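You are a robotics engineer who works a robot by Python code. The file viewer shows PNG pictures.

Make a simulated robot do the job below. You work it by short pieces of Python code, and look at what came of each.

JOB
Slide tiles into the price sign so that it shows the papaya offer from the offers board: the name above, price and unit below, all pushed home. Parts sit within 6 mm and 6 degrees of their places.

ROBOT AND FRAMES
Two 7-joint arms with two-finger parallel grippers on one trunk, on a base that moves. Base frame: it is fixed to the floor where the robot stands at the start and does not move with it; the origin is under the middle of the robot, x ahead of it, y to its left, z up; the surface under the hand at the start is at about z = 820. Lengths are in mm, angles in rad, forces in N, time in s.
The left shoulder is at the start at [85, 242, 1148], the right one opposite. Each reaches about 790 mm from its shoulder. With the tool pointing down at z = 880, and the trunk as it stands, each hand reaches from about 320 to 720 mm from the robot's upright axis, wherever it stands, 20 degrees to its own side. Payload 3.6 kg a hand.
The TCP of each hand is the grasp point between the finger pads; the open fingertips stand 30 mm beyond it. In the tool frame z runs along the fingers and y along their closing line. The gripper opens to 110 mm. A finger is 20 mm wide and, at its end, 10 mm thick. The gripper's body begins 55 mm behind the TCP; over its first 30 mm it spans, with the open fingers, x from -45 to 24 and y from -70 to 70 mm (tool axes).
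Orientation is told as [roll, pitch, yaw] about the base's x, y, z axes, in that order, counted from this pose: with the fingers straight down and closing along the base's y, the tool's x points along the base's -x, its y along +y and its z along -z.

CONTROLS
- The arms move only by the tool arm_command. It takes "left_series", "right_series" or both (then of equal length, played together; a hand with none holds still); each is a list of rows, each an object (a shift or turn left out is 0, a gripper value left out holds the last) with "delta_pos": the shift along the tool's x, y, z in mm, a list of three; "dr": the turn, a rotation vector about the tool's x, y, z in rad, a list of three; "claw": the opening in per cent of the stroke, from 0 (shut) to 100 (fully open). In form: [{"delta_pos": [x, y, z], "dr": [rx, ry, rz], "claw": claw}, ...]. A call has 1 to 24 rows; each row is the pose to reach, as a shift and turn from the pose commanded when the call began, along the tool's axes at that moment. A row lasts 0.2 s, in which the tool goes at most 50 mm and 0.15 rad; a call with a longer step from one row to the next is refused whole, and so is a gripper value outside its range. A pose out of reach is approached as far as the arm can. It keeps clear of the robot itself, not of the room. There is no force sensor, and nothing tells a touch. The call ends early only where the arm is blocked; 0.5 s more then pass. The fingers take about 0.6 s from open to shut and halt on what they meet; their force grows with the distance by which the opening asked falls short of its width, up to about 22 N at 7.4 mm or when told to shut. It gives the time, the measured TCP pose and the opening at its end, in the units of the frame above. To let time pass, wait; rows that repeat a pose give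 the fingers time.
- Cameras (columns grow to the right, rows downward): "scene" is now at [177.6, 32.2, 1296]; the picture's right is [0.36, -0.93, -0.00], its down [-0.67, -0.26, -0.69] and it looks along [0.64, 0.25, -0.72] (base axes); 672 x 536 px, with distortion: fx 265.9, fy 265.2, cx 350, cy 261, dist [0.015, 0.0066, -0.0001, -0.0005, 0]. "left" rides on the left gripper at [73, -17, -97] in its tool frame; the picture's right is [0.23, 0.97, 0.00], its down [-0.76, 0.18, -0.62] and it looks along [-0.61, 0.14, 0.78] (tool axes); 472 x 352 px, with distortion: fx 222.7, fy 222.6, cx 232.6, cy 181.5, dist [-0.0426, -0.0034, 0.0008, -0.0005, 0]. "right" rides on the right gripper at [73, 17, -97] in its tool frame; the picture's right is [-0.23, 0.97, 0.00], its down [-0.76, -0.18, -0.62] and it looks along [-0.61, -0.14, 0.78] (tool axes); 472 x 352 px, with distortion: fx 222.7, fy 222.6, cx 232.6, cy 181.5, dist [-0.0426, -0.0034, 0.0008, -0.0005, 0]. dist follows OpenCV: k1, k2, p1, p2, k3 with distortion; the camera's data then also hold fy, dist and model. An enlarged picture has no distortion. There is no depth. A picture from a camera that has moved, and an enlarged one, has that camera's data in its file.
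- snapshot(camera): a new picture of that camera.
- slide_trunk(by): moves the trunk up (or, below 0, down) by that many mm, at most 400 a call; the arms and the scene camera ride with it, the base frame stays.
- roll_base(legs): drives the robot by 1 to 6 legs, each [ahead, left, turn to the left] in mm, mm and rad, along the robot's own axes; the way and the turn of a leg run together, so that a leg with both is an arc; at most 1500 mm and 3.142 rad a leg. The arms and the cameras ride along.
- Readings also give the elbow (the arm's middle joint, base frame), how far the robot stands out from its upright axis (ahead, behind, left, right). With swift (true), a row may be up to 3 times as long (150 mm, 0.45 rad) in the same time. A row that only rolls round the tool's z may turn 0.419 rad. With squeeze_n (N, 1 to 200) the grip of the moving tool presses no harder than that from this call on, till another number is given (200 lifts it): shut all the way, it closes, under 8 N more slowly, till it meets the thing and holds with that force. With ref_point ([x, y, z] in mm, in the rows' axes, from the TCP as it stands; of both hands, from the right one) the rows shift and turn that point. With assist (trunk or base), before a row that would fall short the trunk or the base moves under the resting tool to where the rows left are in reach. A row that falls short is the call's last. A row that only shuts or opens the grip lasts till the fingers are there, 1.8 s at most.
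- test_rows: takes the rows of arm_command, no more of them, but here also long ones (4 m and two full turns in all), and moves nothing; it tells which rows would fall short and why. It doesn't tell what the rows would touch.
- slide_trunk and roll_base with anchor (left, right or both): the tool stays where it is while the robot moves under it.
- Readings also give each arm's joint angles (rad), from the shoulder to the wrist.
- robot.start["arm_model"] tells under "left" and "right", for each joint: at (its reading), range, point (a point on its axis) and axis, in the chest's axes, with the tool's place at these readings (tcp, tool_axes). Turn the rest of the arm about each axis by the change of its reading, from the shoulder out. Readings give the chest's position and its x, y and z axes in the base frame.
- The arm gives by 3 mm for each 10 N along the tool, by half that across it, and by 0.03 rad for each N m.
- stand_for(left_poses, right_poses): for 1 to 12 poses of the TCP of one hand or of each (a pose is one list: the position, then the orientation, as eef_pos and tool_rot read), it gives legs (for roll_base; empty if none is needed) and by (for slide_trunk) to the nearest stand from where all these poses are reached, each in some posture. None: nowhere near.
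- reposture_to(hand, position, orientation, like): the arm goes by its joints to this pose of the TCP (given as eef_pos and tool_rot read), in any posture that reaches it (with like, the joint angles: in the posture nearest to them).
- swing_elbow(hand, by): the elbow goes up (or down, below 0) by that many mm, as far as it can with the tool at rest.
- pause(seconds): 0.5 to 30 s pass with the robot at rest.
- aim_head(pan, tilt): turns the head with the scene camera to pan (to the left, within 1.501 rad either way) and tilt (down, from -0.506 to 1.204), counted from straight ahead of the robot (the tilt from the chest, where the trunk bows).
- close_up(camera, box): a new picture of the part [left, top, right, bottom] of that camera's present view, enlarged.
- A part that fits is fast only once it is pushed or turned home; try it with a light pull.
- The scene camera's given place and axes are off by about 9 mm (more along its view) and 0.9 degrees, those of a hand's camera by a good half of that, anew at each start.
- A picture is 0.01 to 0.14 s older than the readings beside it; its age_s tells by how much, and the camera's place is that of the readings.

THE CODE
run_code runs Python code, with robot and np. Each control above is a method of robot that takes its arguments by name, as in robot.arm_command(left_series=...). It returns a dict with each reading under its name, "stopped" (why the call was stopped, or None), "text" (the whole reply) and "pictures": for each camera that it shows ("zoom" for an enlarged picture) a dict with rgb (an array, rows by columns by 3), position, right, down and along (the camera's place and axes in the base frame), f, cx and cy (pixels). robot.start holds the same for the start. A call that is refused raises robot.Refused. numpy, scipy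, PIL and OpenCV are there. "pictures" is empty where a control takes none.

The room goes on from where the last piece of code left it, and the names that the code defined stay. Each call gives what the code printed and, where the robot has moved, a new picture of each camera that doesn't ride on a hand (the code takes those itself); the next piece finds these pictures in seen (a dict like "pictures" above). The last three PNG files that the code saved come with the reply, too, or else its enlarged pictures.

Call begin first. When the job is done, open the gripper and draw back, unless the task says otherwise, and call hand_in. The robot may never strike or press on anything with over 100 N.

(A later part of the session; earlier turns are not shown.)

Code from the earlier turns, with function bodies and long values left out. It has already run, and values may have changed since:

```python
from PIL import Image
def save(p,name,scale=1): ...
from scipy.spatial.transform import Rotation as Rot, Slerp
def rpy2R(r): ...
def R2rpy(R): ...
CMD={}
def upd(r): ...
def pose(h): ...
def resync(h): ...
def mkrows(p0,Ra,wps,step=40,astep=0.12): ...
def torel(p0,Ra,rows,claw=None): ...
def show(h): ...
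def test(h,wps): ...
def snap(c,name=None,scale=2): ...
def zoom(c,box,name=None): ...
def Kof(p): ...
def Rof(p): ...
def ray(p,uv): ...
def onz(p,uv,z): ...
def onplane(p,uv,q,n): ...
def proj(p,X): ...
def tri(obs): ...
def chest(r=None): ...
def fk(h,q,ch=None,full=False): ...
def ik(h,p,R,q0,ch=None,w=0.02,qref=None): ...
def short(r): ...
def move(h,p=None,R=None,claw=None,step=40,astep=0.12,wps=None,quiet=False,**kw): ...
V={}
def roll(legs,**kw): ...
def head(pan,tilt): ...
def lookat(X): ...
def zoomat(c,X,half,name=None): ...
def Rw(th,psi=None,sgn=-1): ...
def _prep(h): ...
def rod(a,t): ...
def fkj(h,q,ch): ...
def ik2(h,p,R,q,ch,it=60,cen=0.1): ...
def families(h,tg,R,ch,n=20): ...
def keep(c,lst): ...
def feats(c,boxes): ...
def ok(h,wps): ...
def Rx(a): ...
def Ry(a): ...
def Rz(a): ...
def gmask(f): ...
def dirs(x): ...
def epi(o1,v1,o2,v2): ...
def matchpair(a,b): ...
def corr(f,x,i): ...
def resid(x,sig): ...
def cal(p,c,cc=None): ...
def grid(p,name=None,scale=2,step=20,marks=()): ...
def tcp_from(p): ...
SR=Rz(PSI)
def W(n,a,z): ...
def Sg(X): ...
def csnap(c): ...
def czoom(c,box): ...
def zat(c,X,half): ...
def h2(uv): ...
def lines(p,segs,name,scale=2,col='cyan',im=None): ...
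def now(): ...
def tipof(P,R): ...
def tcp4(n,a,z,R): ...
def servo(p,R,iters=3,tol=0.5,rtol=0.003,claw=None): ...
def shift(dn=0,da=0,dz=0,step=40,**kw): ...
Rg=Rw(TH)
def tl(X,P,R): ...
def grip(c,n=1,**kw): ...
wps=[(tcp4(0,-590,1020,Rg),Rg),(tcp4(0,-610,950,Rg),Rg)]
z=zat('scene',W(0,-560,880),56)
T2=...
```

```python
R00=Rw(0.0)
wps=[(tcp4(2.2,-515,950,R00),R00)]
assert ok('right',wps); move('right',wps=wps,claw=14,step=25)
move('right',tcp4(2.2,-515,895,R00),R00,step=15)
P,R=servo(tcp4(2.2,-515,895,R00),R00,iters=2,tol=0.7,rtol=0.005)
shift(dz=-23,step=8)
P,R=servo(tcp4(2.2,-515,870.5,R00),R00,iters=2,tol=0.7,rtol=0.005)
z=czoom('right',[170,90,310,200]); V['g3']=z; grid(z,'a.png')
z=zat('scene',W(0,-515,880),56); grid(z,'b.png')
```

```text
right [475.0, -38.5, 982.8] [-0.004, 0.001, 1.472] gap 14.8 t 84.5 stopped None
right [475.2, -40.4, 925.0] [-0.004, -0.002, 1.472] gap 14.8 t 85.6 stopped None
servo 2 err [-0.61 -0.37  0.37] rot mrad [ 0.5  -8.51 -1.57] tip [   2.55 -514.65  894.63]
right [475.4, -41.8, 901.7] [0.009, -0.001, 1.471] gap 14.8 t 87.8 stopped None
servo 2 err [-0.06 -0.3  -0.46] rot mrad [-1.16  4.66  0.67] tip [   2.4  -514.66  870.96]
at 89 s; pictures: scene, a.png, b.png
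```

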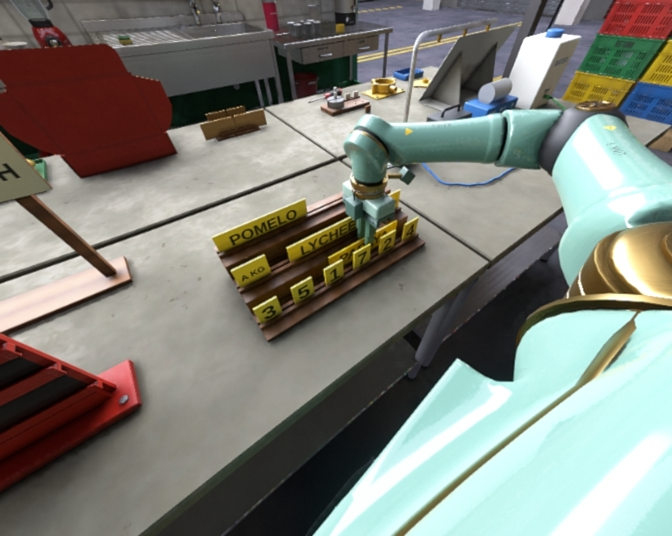

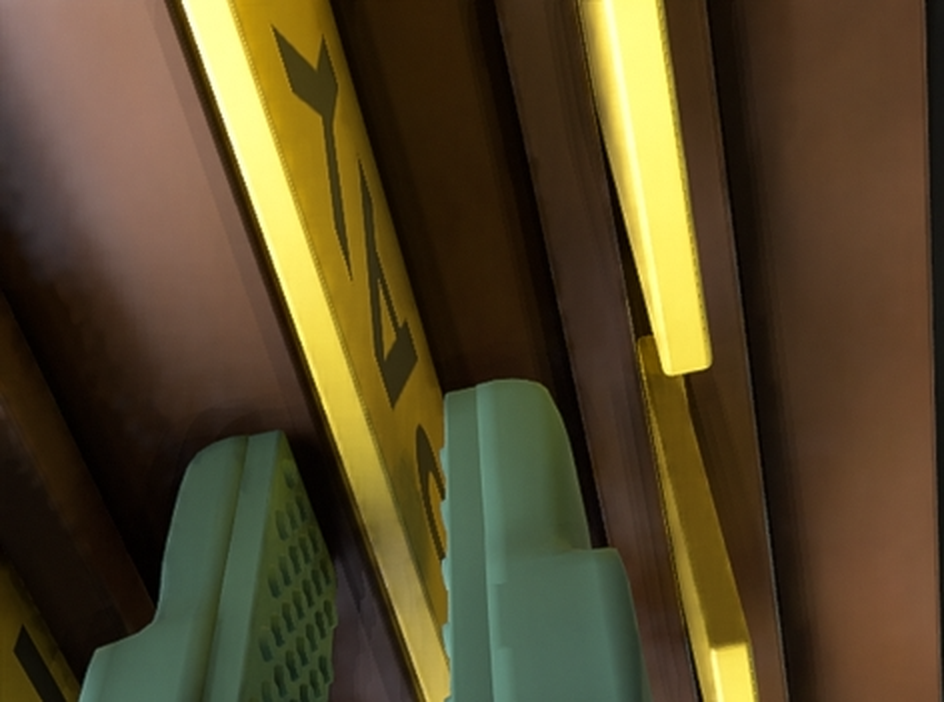

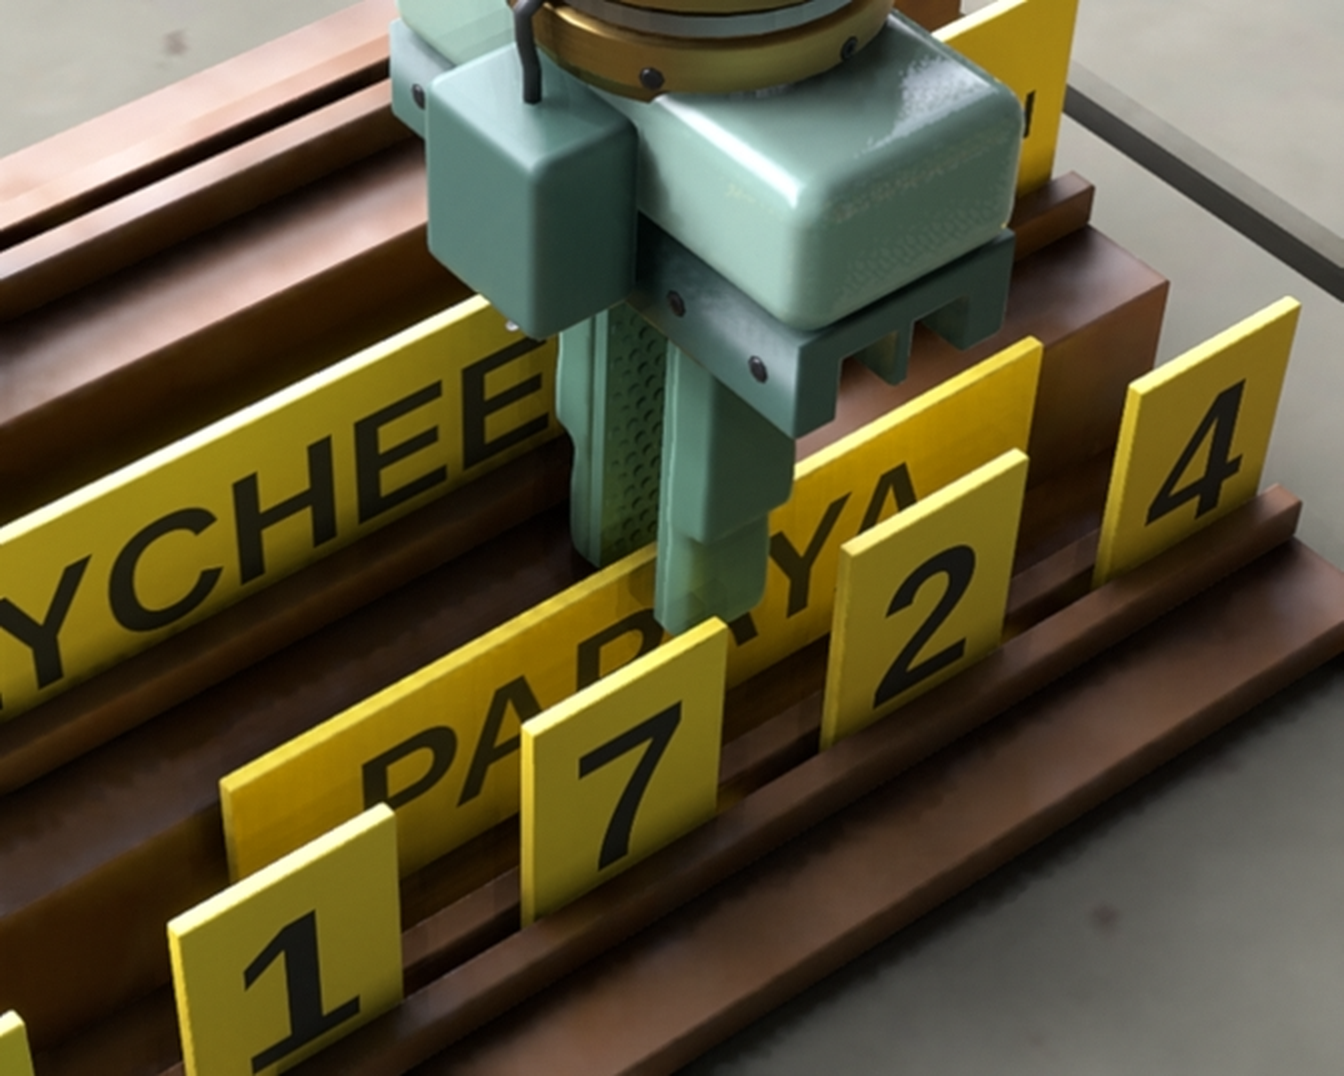

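```python
shift(dz=-1.0)
grip(0,3)
shift(dz=3,step=1.5,claw=0)
for i in range(3):
    r=upd(robot.pause(seconds=1.5)); print(r['right_finger_gap'],r['clock'])
P,R=now(); print(Sg(tipof(P,R)))
z=czoom('right',[150,0,330,200]); V['g4']=z; grid(z,'a.png')
z=zat('scene',W(0,-515,880),56); V['g4s']=z; grid(z,'b.png')
```

```text
right [474.9, -40.3, 898.8] [-0.005, -0.001, 1.472] gap 14.8 t 89.0 stopped None
right [474.8, -40.5, 899.1] [0.001, 0.005, 1.474] gap 3.1 t 89.9 stopped None
right [474.7, -39.9, 902.6] [0.003, 0.005, 1.472] gap 3.1 t 90.8 stopped None
3.1 92.3
3.1 93.8
3.1 95.3
[   1.78 -515.2   871.71]
at 95 s; pictures: scene, a.png, b.png
```

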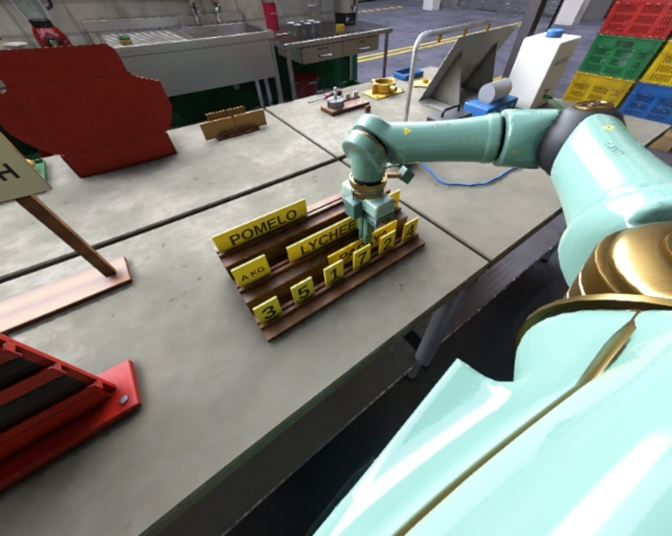

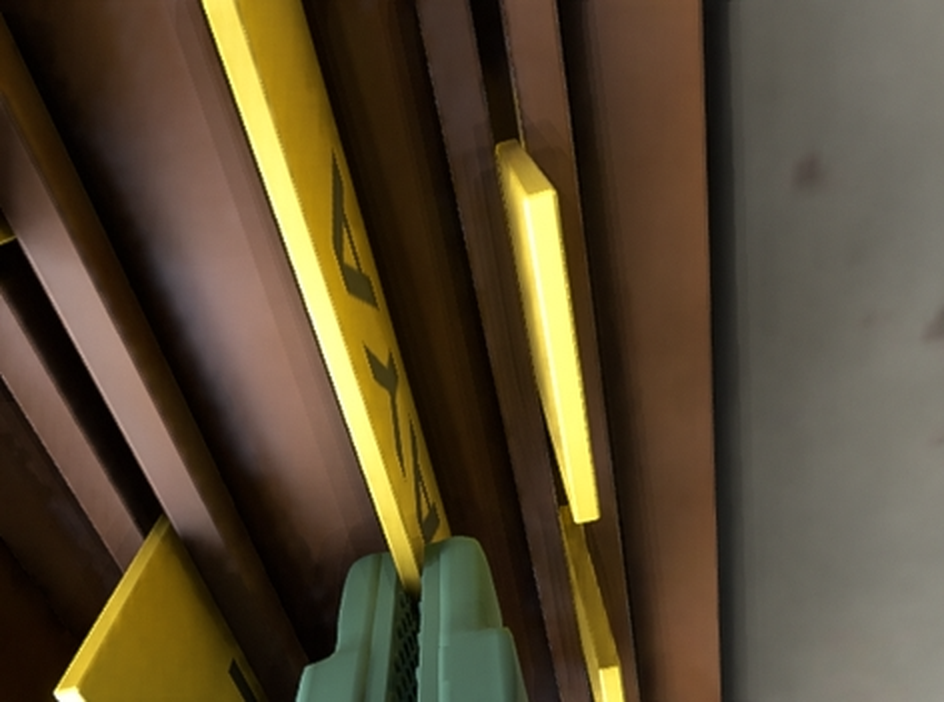

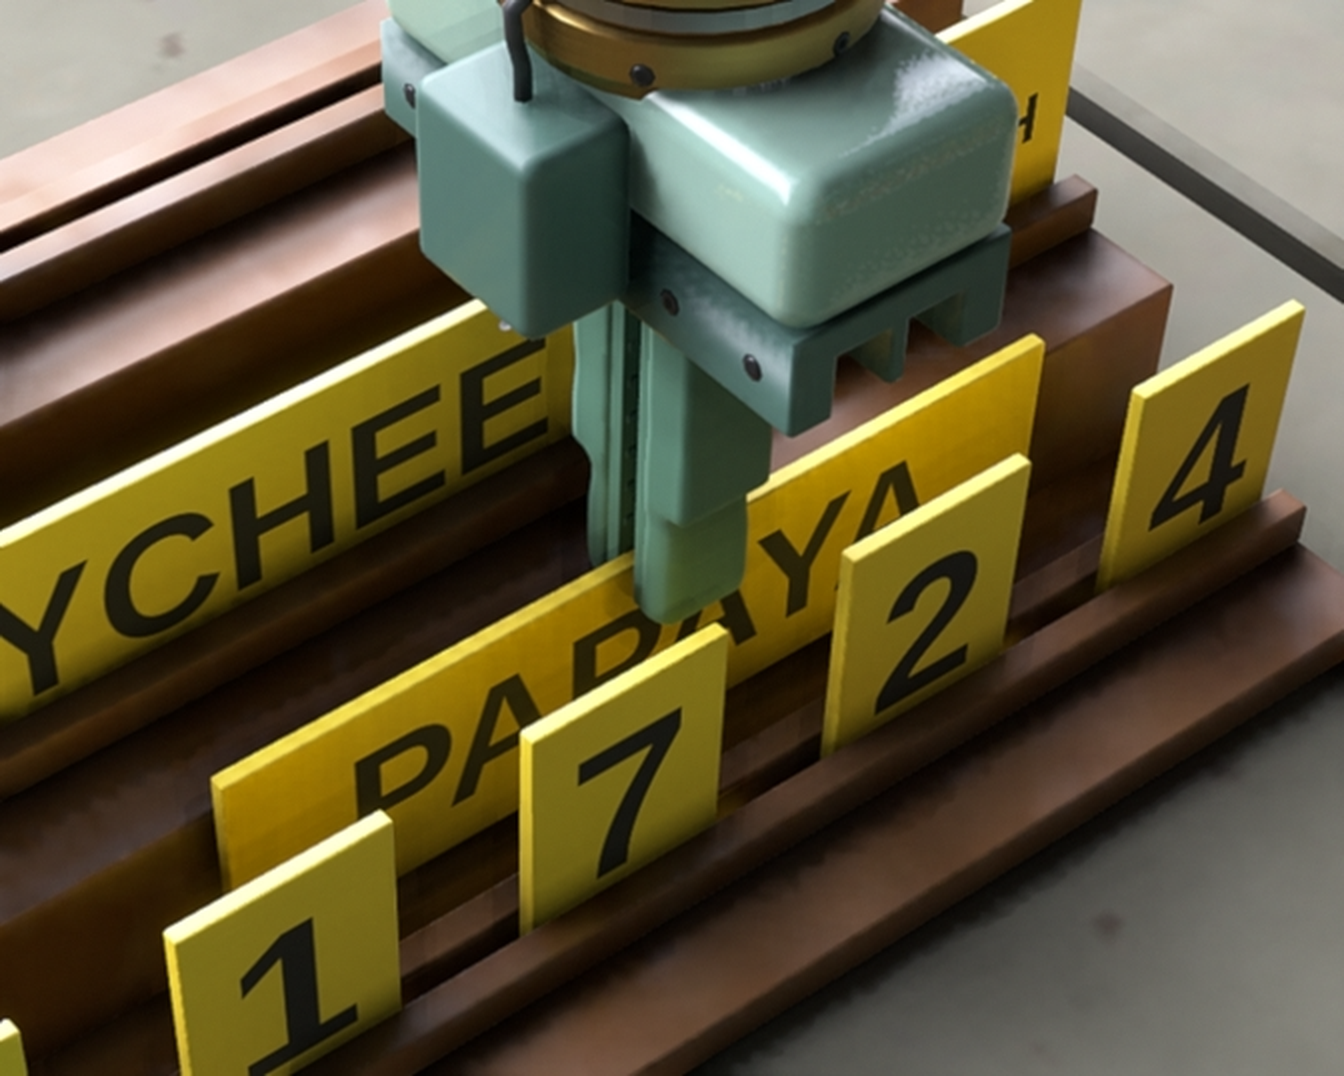

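```python
shift(dz=1,claw=0)
for i in range(3):
    r=shift(da=-39,dn=0.1,step=6,claw=0); P,R=now(); print(Sg(tipof(P,R)))
    assert r['right_finger_gap']>2
z=czoom('right',[130,0,330,200]); V['g5']=z; grid(z,'a.png')
z=zat('scene',W(0,-635,880),56); V['g5s']=z; grid(z,'b.png')
```

```text
right [474.8, -40.4, 903.0] [0.001, 0.005, 1.472] gap 3.1 t 95.9 stopped None
right [468.5, -79.5, 903.0] [0.001, 0.005, 1.472] gap 3.1 t 97.6 stopped None
[   1.03 -554.73  874.32]
right [468.5, -118.3, 904.6] [0.003, 0.005, 1.472] gap 3.1 t 99.5 stopped None
[   2.45 -592.06  873.21]
right [462.9, -156.1, 903.5] [0.001, 0.003, 1.472] gap 3.1 t 101.2 stopped None
[   1.44 -630.51  872.96]
at 101 s; pictures: scene, a.png, b.png
```

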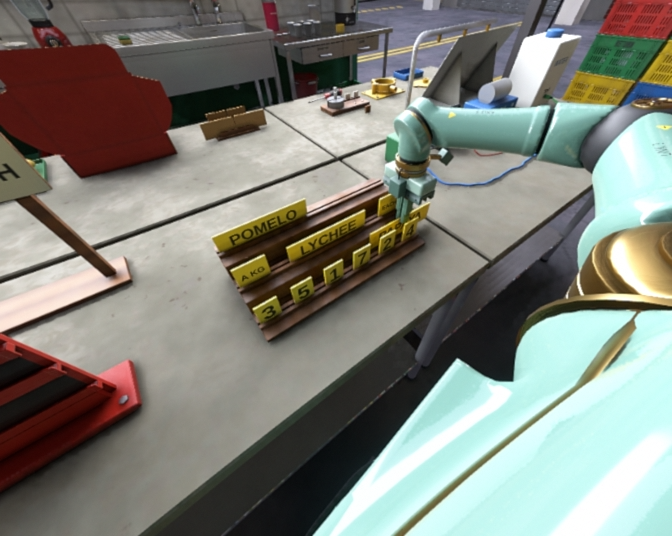

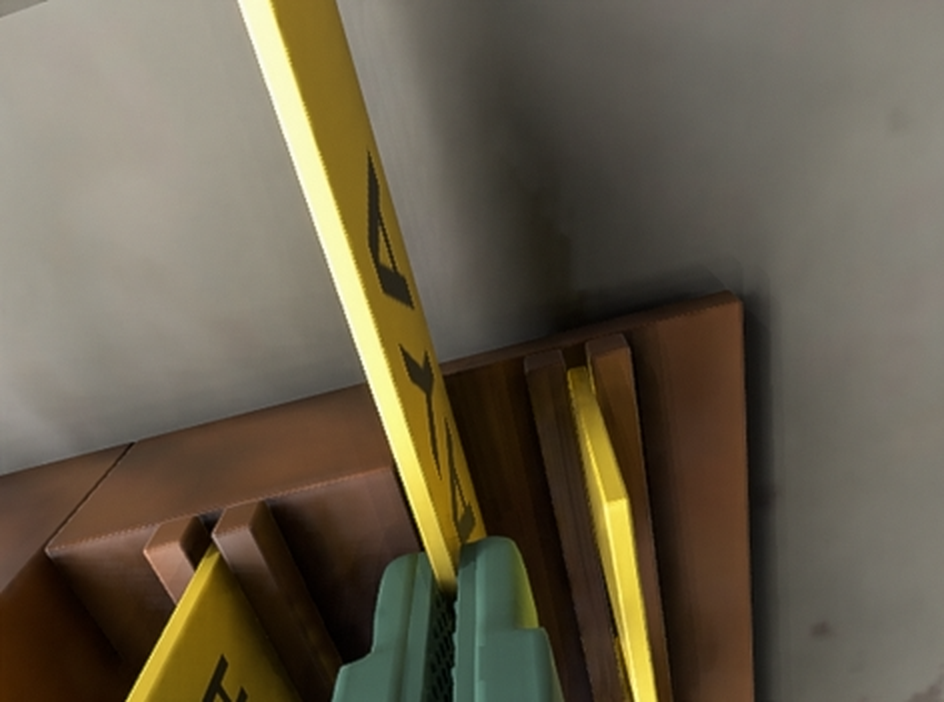

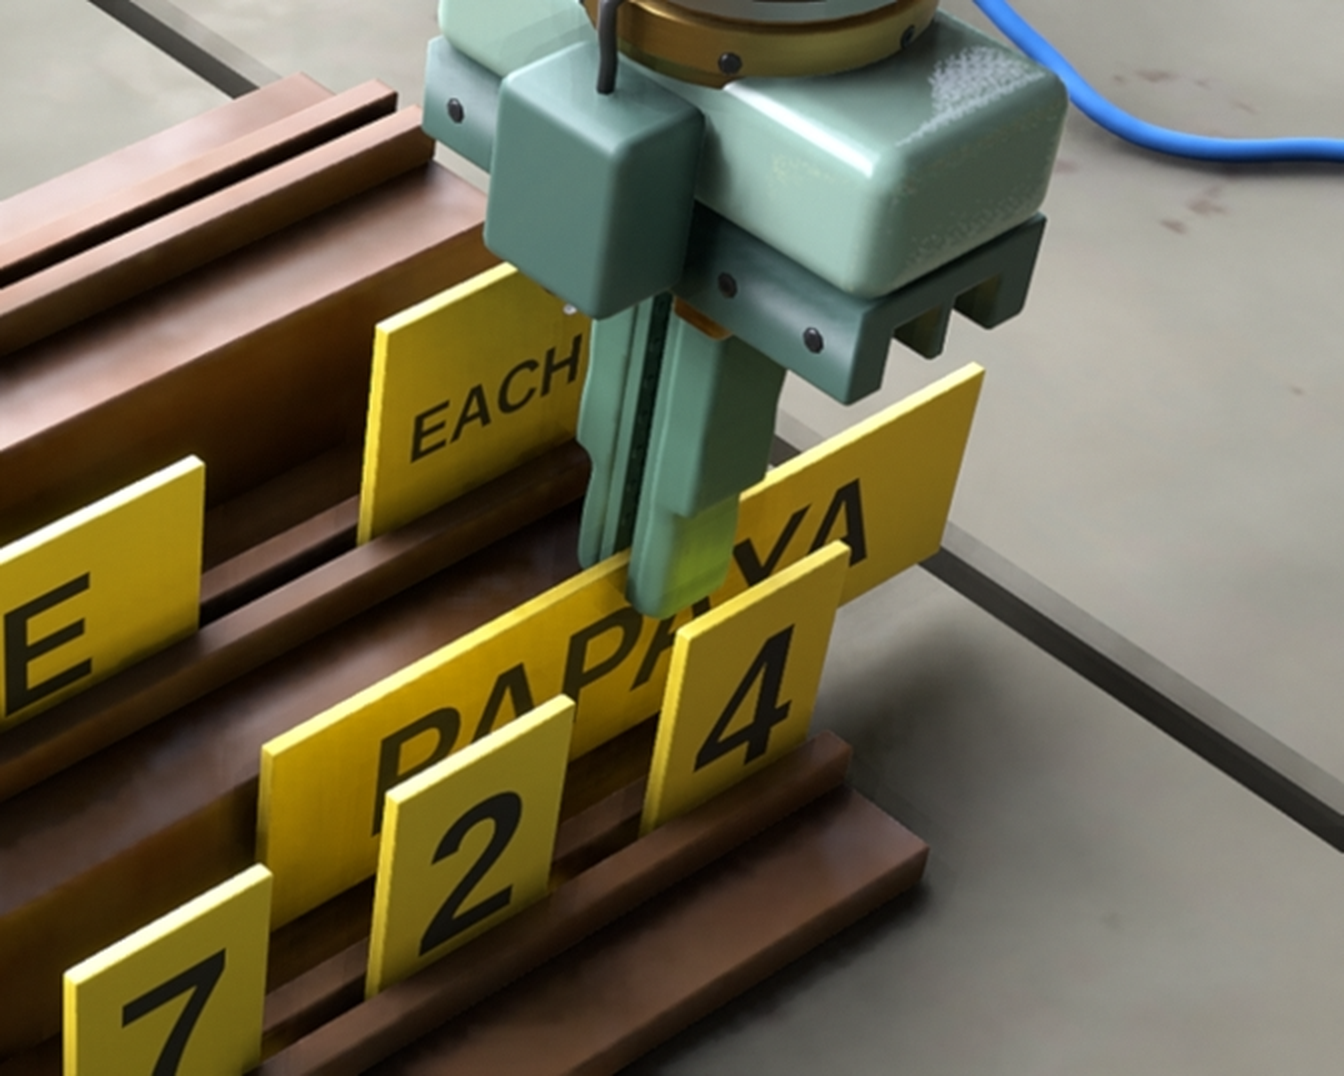

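```python
def rotabout(axis_s,ang,pivot,**kw):
    Q=Rot.from_rotvec(SR@np.array(axis_s,float)*ang).as_matrix(); p,R=CMD['right']
    return move('right',pivot+Q@(p-pivot),Q@R,**kw)
p,R=CMD['right']
rotabout([0,1,0],0.08,p+R[:,2]*72,claw=0,astep=0.02)
shift(dz=-3.6,step=1.2,claw=0)
P,R=now(); print(Sg(tipof(P,R)))
r=upd(robot.arm_command(right_series=[{'claw':c} for c in (6.,6.,9.,12.,12.)])); show('right')
shift(dz=25,step=6)
z=czoom('right',[130,0,330,200]); V['g6']=z; grid(z,'a.png')
z=zat('scene',W(0,-635,880),56); V['g6s']=z; grid(z,'b.png')
```

```text
right [468.2, -156.9, 902.4] [0.084, -0.001, 1.473] gap 3.1 t 102.5 stopped None
right [469.8, -157.3, 901.3] [0.084, -0.001, 1.473] gap 3.0 t 103.5 stopped None
[   5.6  -632.47  870.  ]
right [469.5, -157.4, 901.7] [0.084, -0.002, 1.473] gap 12.6 t 104.9 stopped None
right [468.7, -157.3, 924.6] [0.082, -0.001, 1.473] gap 13.6 t 106.3 stopped None
at 106 s; pictures: scene, a.png, b.png
```

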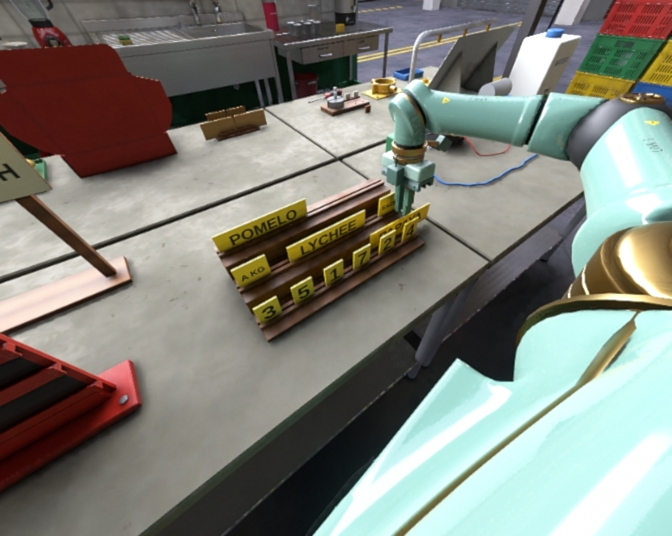

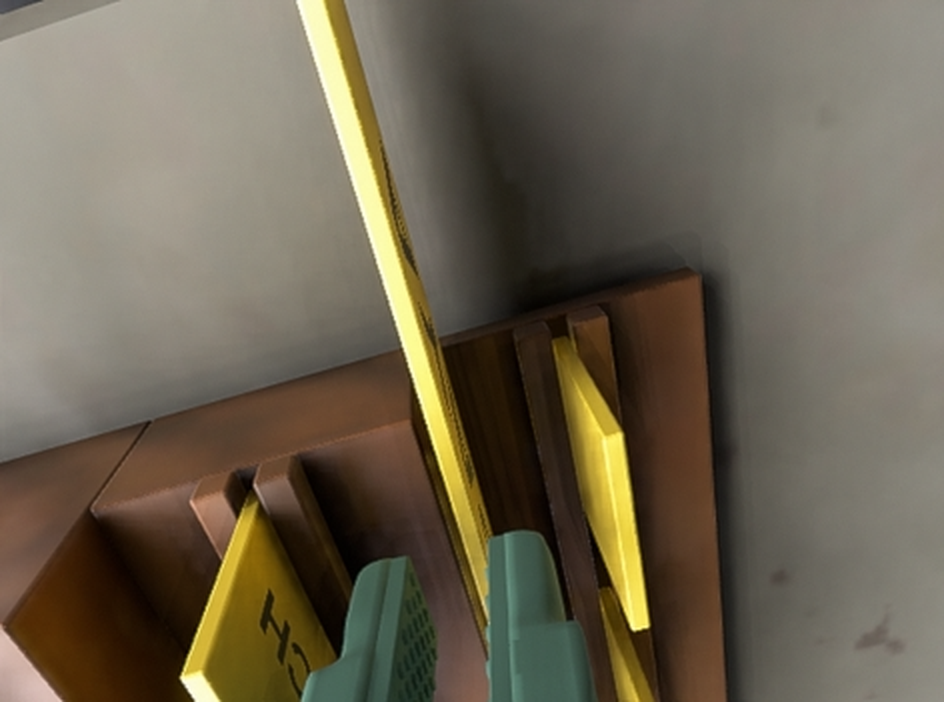

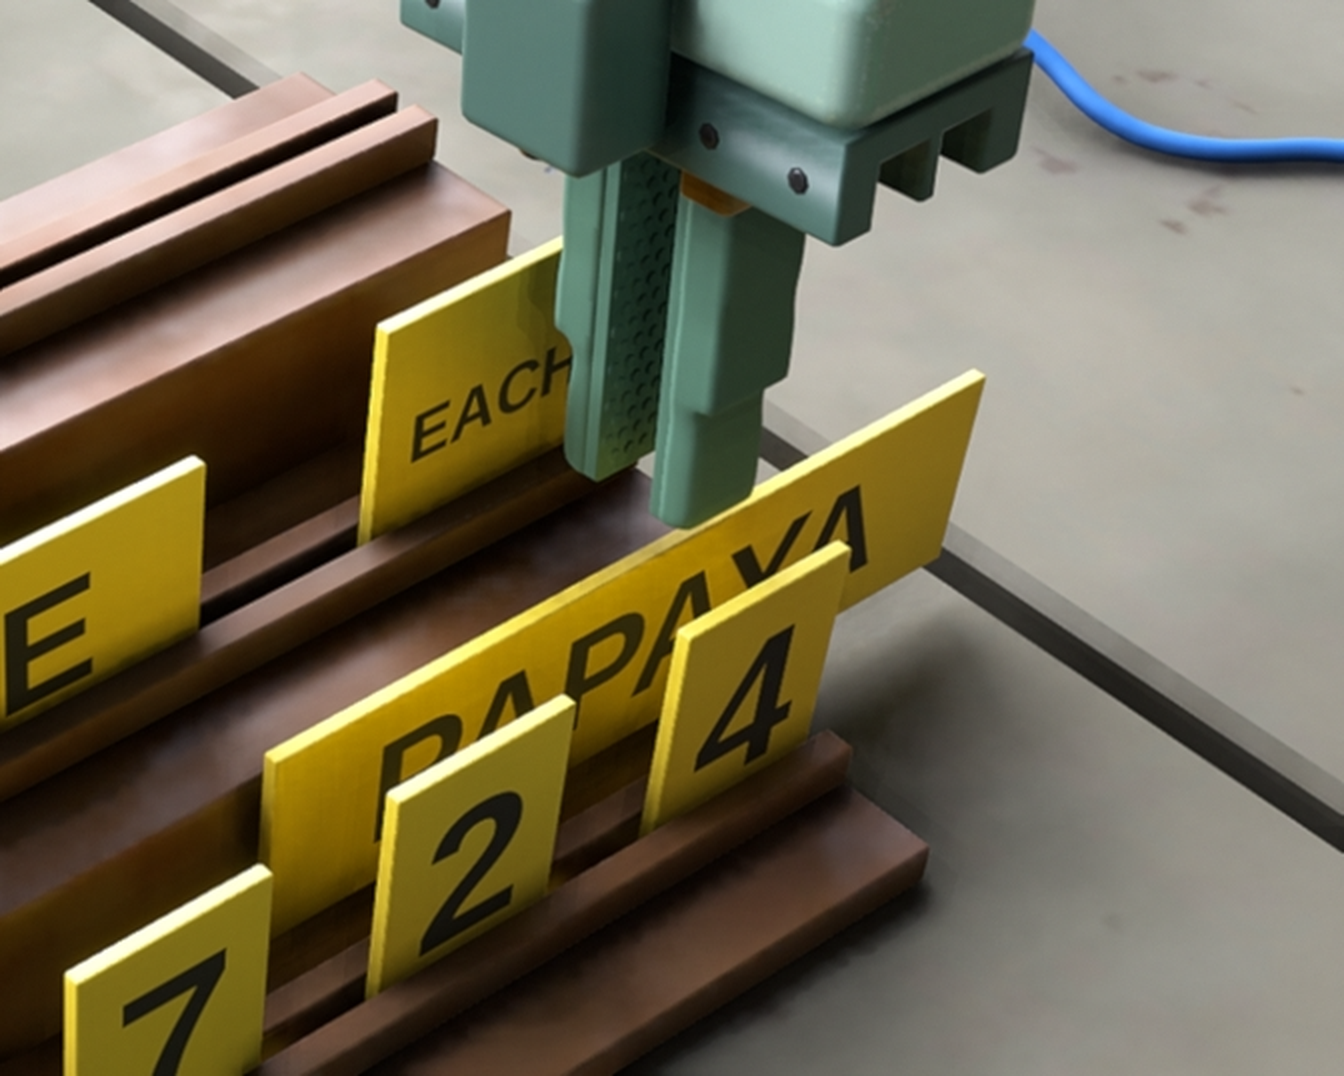

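```python
for uv in [(298,0),(333,0),(468,575),(486,560)]: print(Sg(onz(V['g6'],h2(uv),877)))
print(Sg(onplane(V['g6s'],h2((985,377)),W(0.5,0,0),SR[:,0])),Sg(onplane(V['g6s'],h2((274,760)),W(0.5,0,0),SR[:,0])))
wps=[(tcp4(2,-640,925,R00),R00),(tcp4(2,-676,925,Rg),Rg),(tcp4(2,-676,895,Rg),Rg)]
assert ok('right',wps+[(tcp4(2,-676,843,Rg),Rg)]); move('right',wps=wps,claw=20,step=20)
P,R=servo(tcp4(2,-676,895,Rg),Rg,iters=2,tol=0.8,rtol=0.006)
shift(dz=-51,step=12)
P,R=servo(tcp4(2,-675,843,Rg),Rg,iters=2,tol=0.7,rtol=0.005)
z=czoom('right',[130,20,330,260]); V['g7']=z; grid(z,'a.png')
z=zat('scene',W(0,-660,870),56); V['g7s']=z; grid(z,'b.png')
```

```text
[   4.63 -721.64  877.  ]
[   0.03 -720.51  877.  ]
[   5.84 -625.2   877.  ]
[   1.23 -627.72  877.  ]
[   0.5  -731.87  875.51] [   0.5  -530.85  876.35]
right [459.3, -213.4, 919.8] [0.004, -0.451, 1.475] gap 22.7 t 108.3 stopped None
servo 2 err [-0.89 -0.52 -1.35] rot mrad [ 0.12 -1.95  6.86] tip [   2.92 -675.49  896.35]
right [458.7, -212.2, 871.7] [-0.003, -0.447, 1.467] gap 22.7 t 110.9 stopped None
servo 2 err [ 0.15  0.86 -0.23] rot mrad [ 4.67  2.47 -4.41] tip [   1.86 -675.98  843.17]
at 112 s; pictures: scene, a.png, b.png
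```

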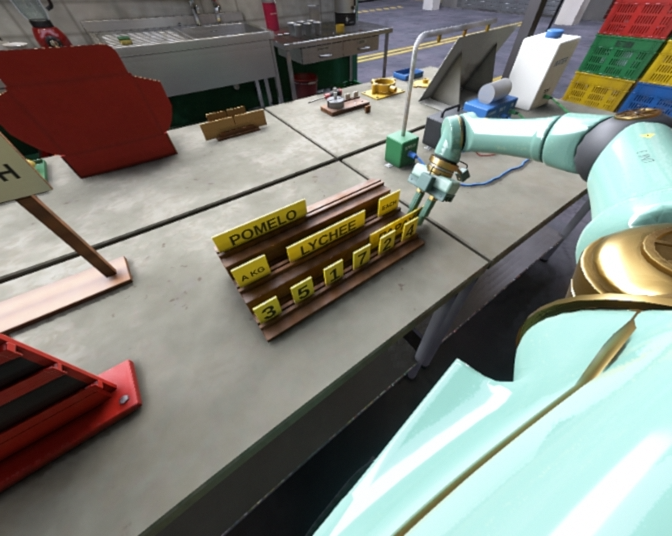

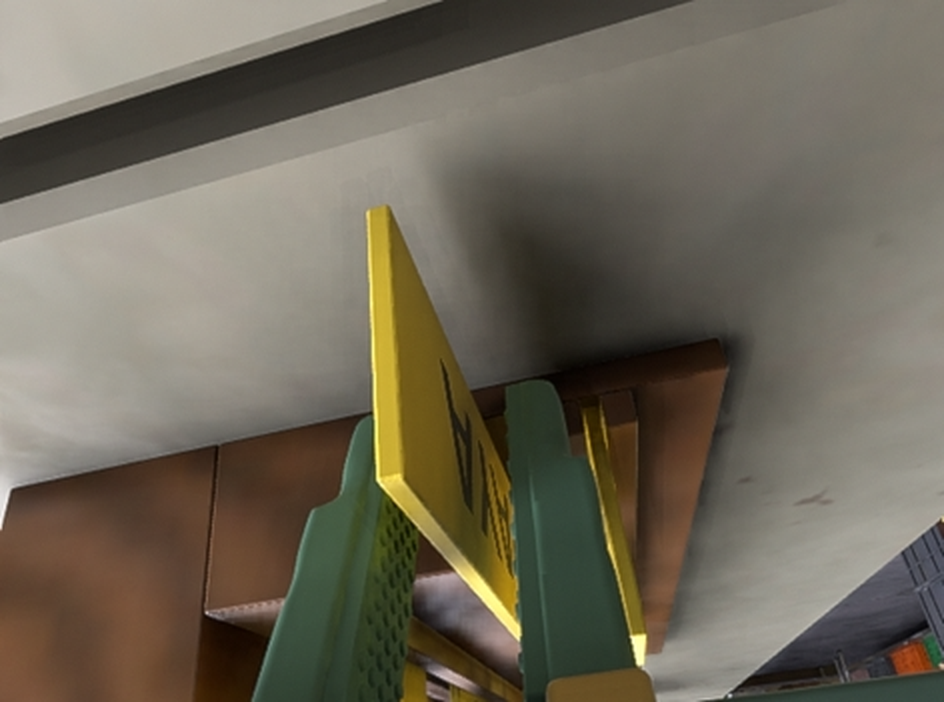

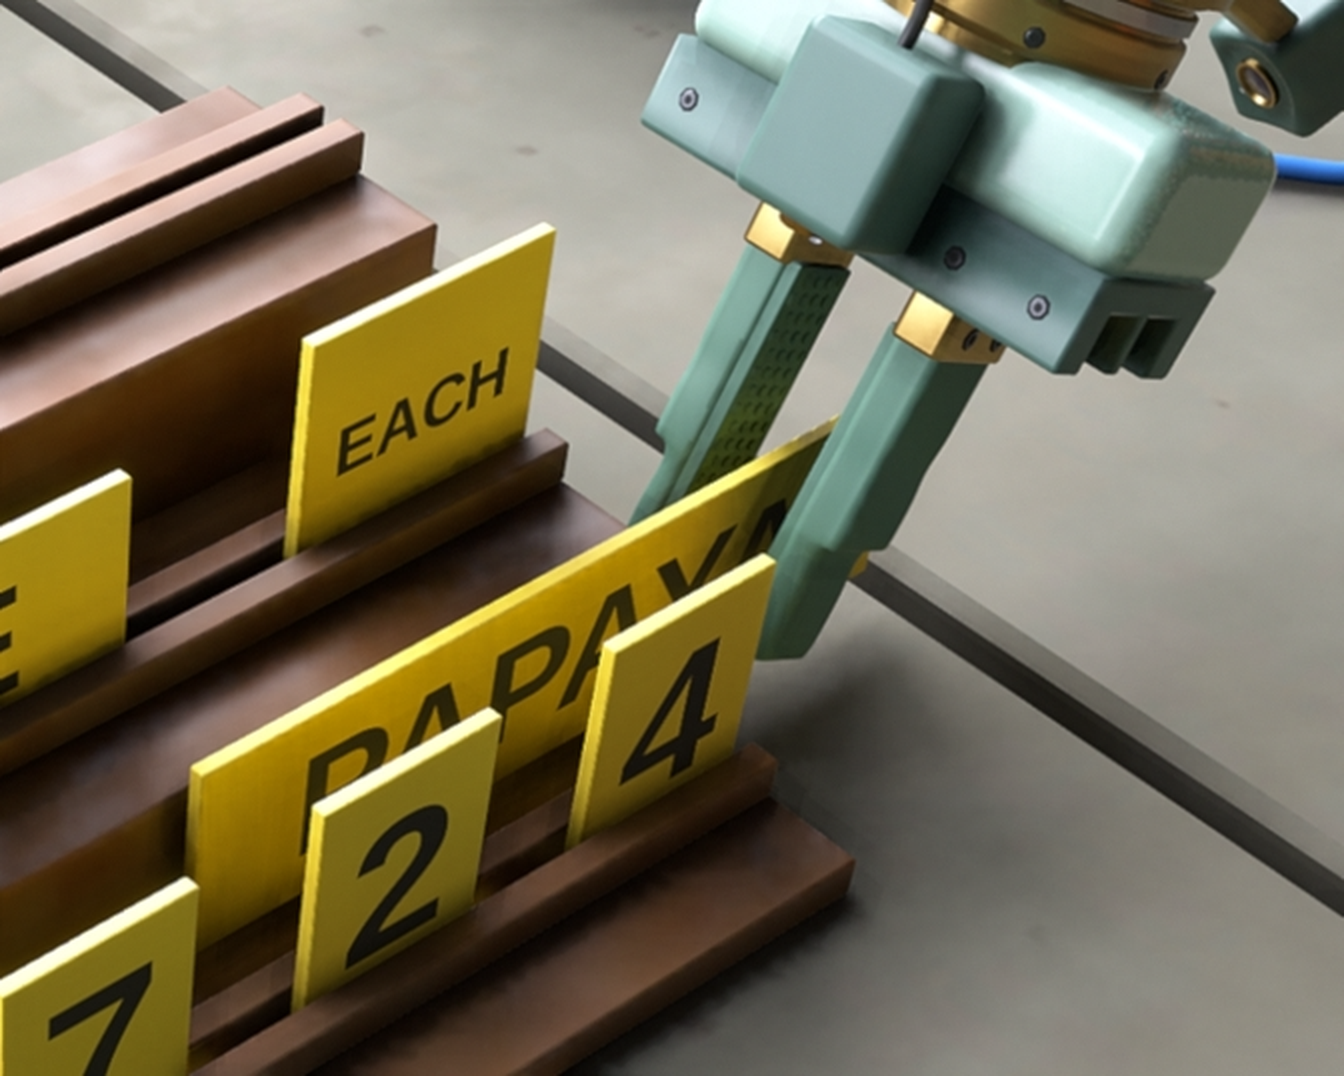

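```python
for uv in [(367,211),(388,206),(378,479),(402,473)]:
    print(Sg(onplane(V['g7'],h2(uv),W(0,-731.5,0),SR[:,1])))
shift(dn=0.4)
grip(0,3)
P0,R0g=now(); print(Sg(tipof(P0,R0g)))
shift(dz=4,step=2,claw=0)
za=czoom('right',[130,20,330,260])
for dn in (-11,9,-9,9): shift(dn=dn,step=12,claw=0)
upd(robot.pause(seconds=3)); show('right')
zb=czoom('right',[130,20,330,260])
Image.fromarray(np.hstack([np.array(grid(za)),np.array(grid(zb))])).save('a.png'); V['g8']=zb; V['g8']['tool']=now()
z=zat('scene',W(0,-660,870),56); V['g8s']=z; grid(z,'b.png')
```

```text
[   3.64 -731.5   830.5 ]
[   0.14 -731.5   830.6 ]
[   3.46 -731.5   878.09]
[   0.3  -731.5   877.91]
right [457.3, -212.3, 871.0] [-0.002, -0.447, 1.476] gap 22.7 t 112.6 stopped None
right [457.6, -212.3, 871.5] [0.0, -0.446, 1.477] gap 3.6 t 113.6 stopped None
[   3.77 -673.97  844.53]
right [458.4, -213.2, 874.9] [-0.002, -0.446, 1.477] gap 3.6 t 114.3 stopped None
right [447.1, -211.5, 874.9] [-0.002, -0.446, 1.477] gap 3.6 t 115.0 stopped None
right [455.7, -211.6, 874.3] [0.0, -0.446, 1.477] gap 3.6 t 115.6 stopped None
right [446.7, -210.5, 874.7] [-0.002, -0.446, 1.477] gap 3.6 t 116.3 stopped None
right [454.6, -212.5, 875.2] [0.0, -0.446, 1.475] gap 3.6 t 116.9 stopped None
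right [454.8, -212.6, 875.7] [0.0, -0.446, 1.477] gap 3.6 t 119.9 stopped None
at 120 s; pictures: scene, a.png, b.png
```

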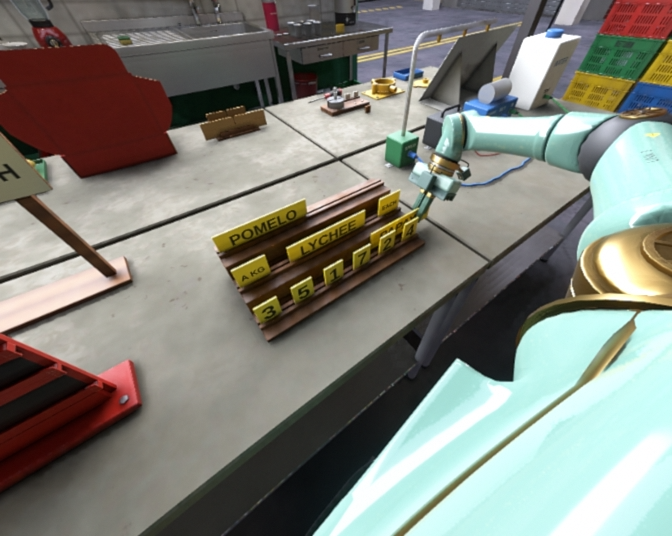

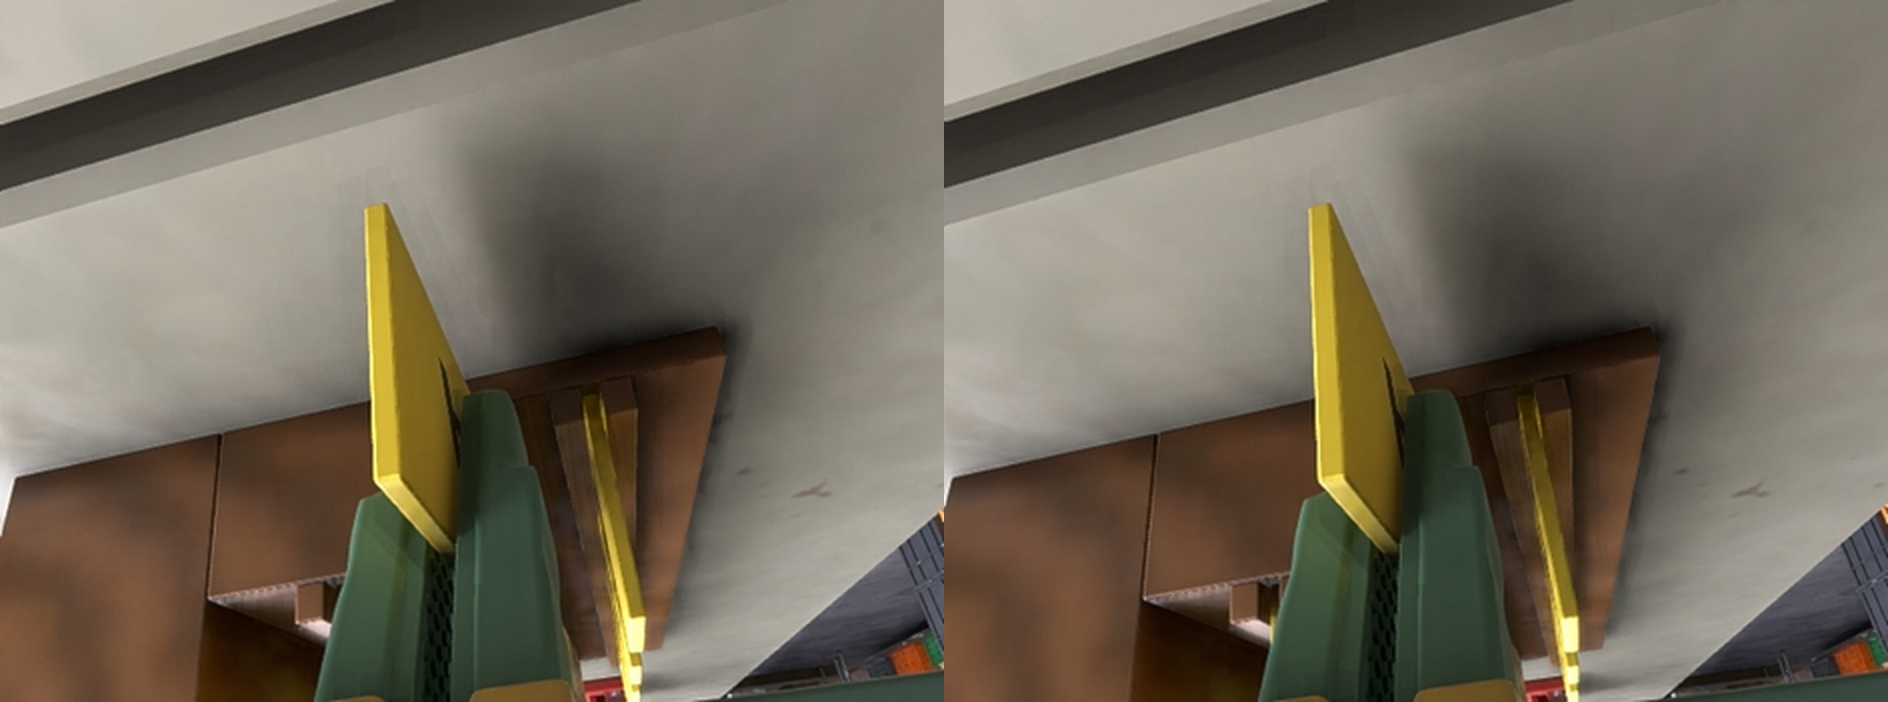

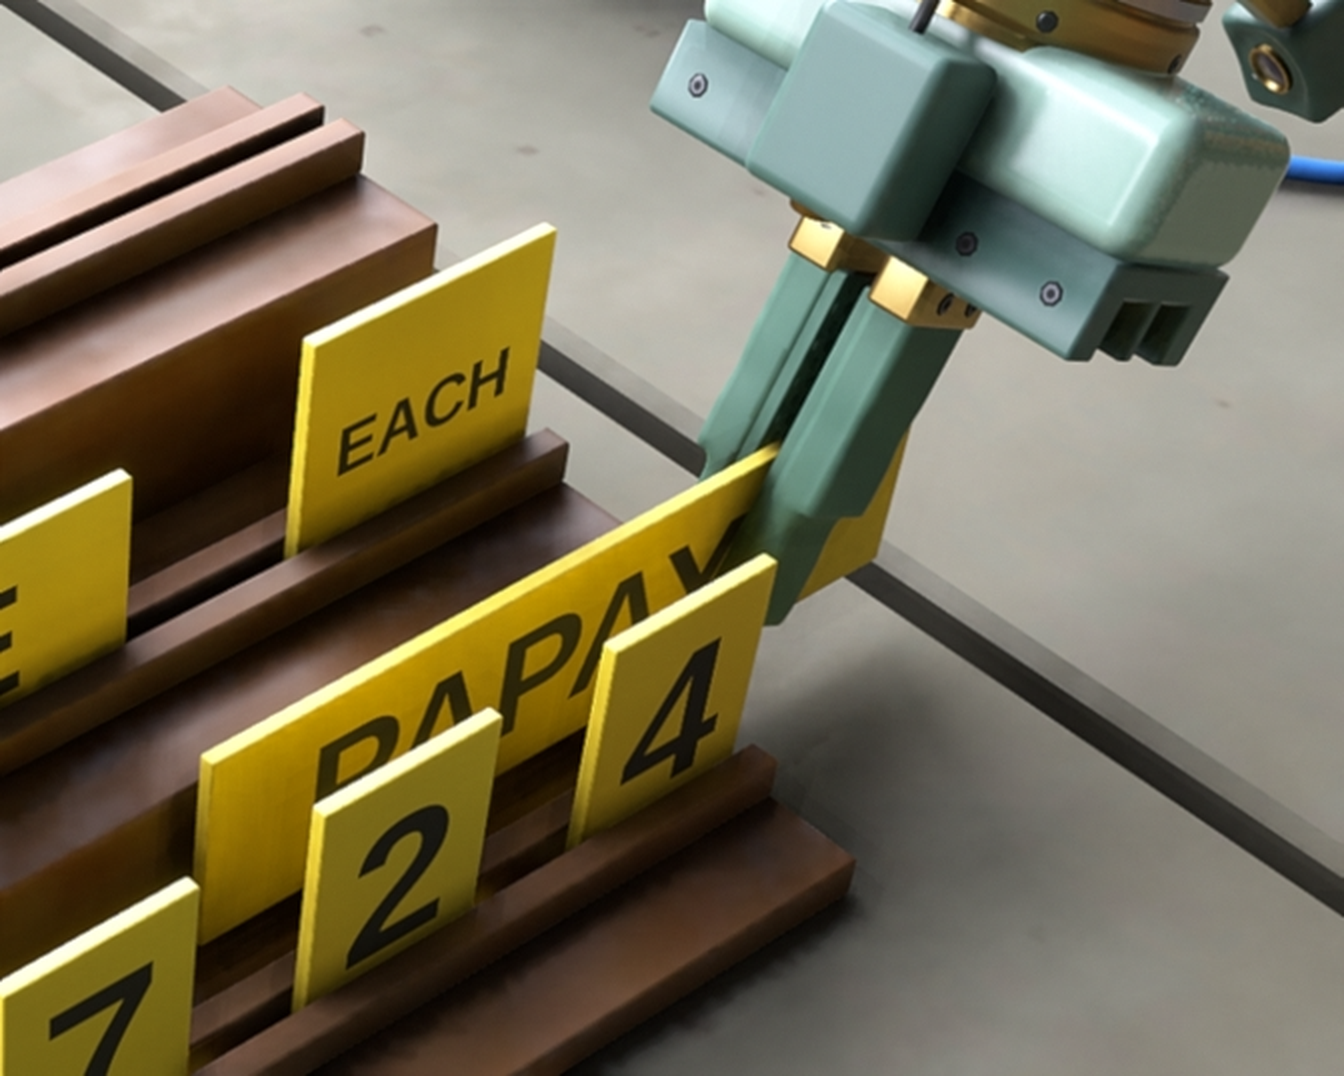

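```python
def carry(dn=0,da=0,dz=0,step=10):
    r=shift(dn,da,dz,step=step,claw=0,quiet=True); g=r['right_finger_gap']; P,R=now()
    print('tip',Sg(tipof(P,R)),'read',Sg(tipof(*pose('right'))),'cmd',Sg(tipof(*CMD['right'])),'rot',Rot.from_matrix(R@Rg.T).as_rotvec()@SR*1000,'gap',g,'t',r['clock'])
    assert g>2,'lost the tile'
    return P,R
P,R=carry(dz=50,step=8)
z=zat('scene',W(0,-600,910),60); z['tool']=(P,R); V['c1']=z
carry(da=150); carry(da=150)
carry(dz=66,dn=1,step=8)
head(0.0,0.8)
P,R=carry(da=200)
z=zat('scene',W(0,-110,975),95); z['tool']=(P,R); V['i1']=z; grid(z,'a.png')
grid(V['c1'],'b.png')
z=czoom('right',[150,60,330,260]); V['i1r']=z; grid(z,'c.png')
```

```text
tip [   1.8  -674.49  897.91] read [  -0.51 -674.44  898.43] cmd [  -0.95 -675.63  897.81] rot [-5.11 -2.09  1.69] gap 3.6 t 121.6
tip [   0.09 -524.68  897.35] read [  -0.85 -522.46  897.89] cmd [  -0.95 -525.63  897.81] rot [-0.42 -6.09  2.21] gap 3.6 t 125.1
tip [  -2.47 -374.65  900.77] read [  -1.25 -373.81  900.19] cmd [  -0.95 -375.63  897.81] rot [-0.98 -5.28  2.56] gap 3.6 t 128.4
tip [   0.16 -373.66  964.6 ] read [  -0.61 -374.21  965.2 ] cmd [   0.05 -375.63  963.81] rot [ 0.86 -5.72  2.08] gap 3.6 t 130.7
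tip [   0.71 -175.79  964.57] read [  -0.67 -175.38  964.8 ] cmd [   0.05 -175.63  963.81] rot [-0.86 -4.43  2.66] gap 3.6 t 136.5
at 137 s; pictures: scene, a.png, b.png, c.png
```

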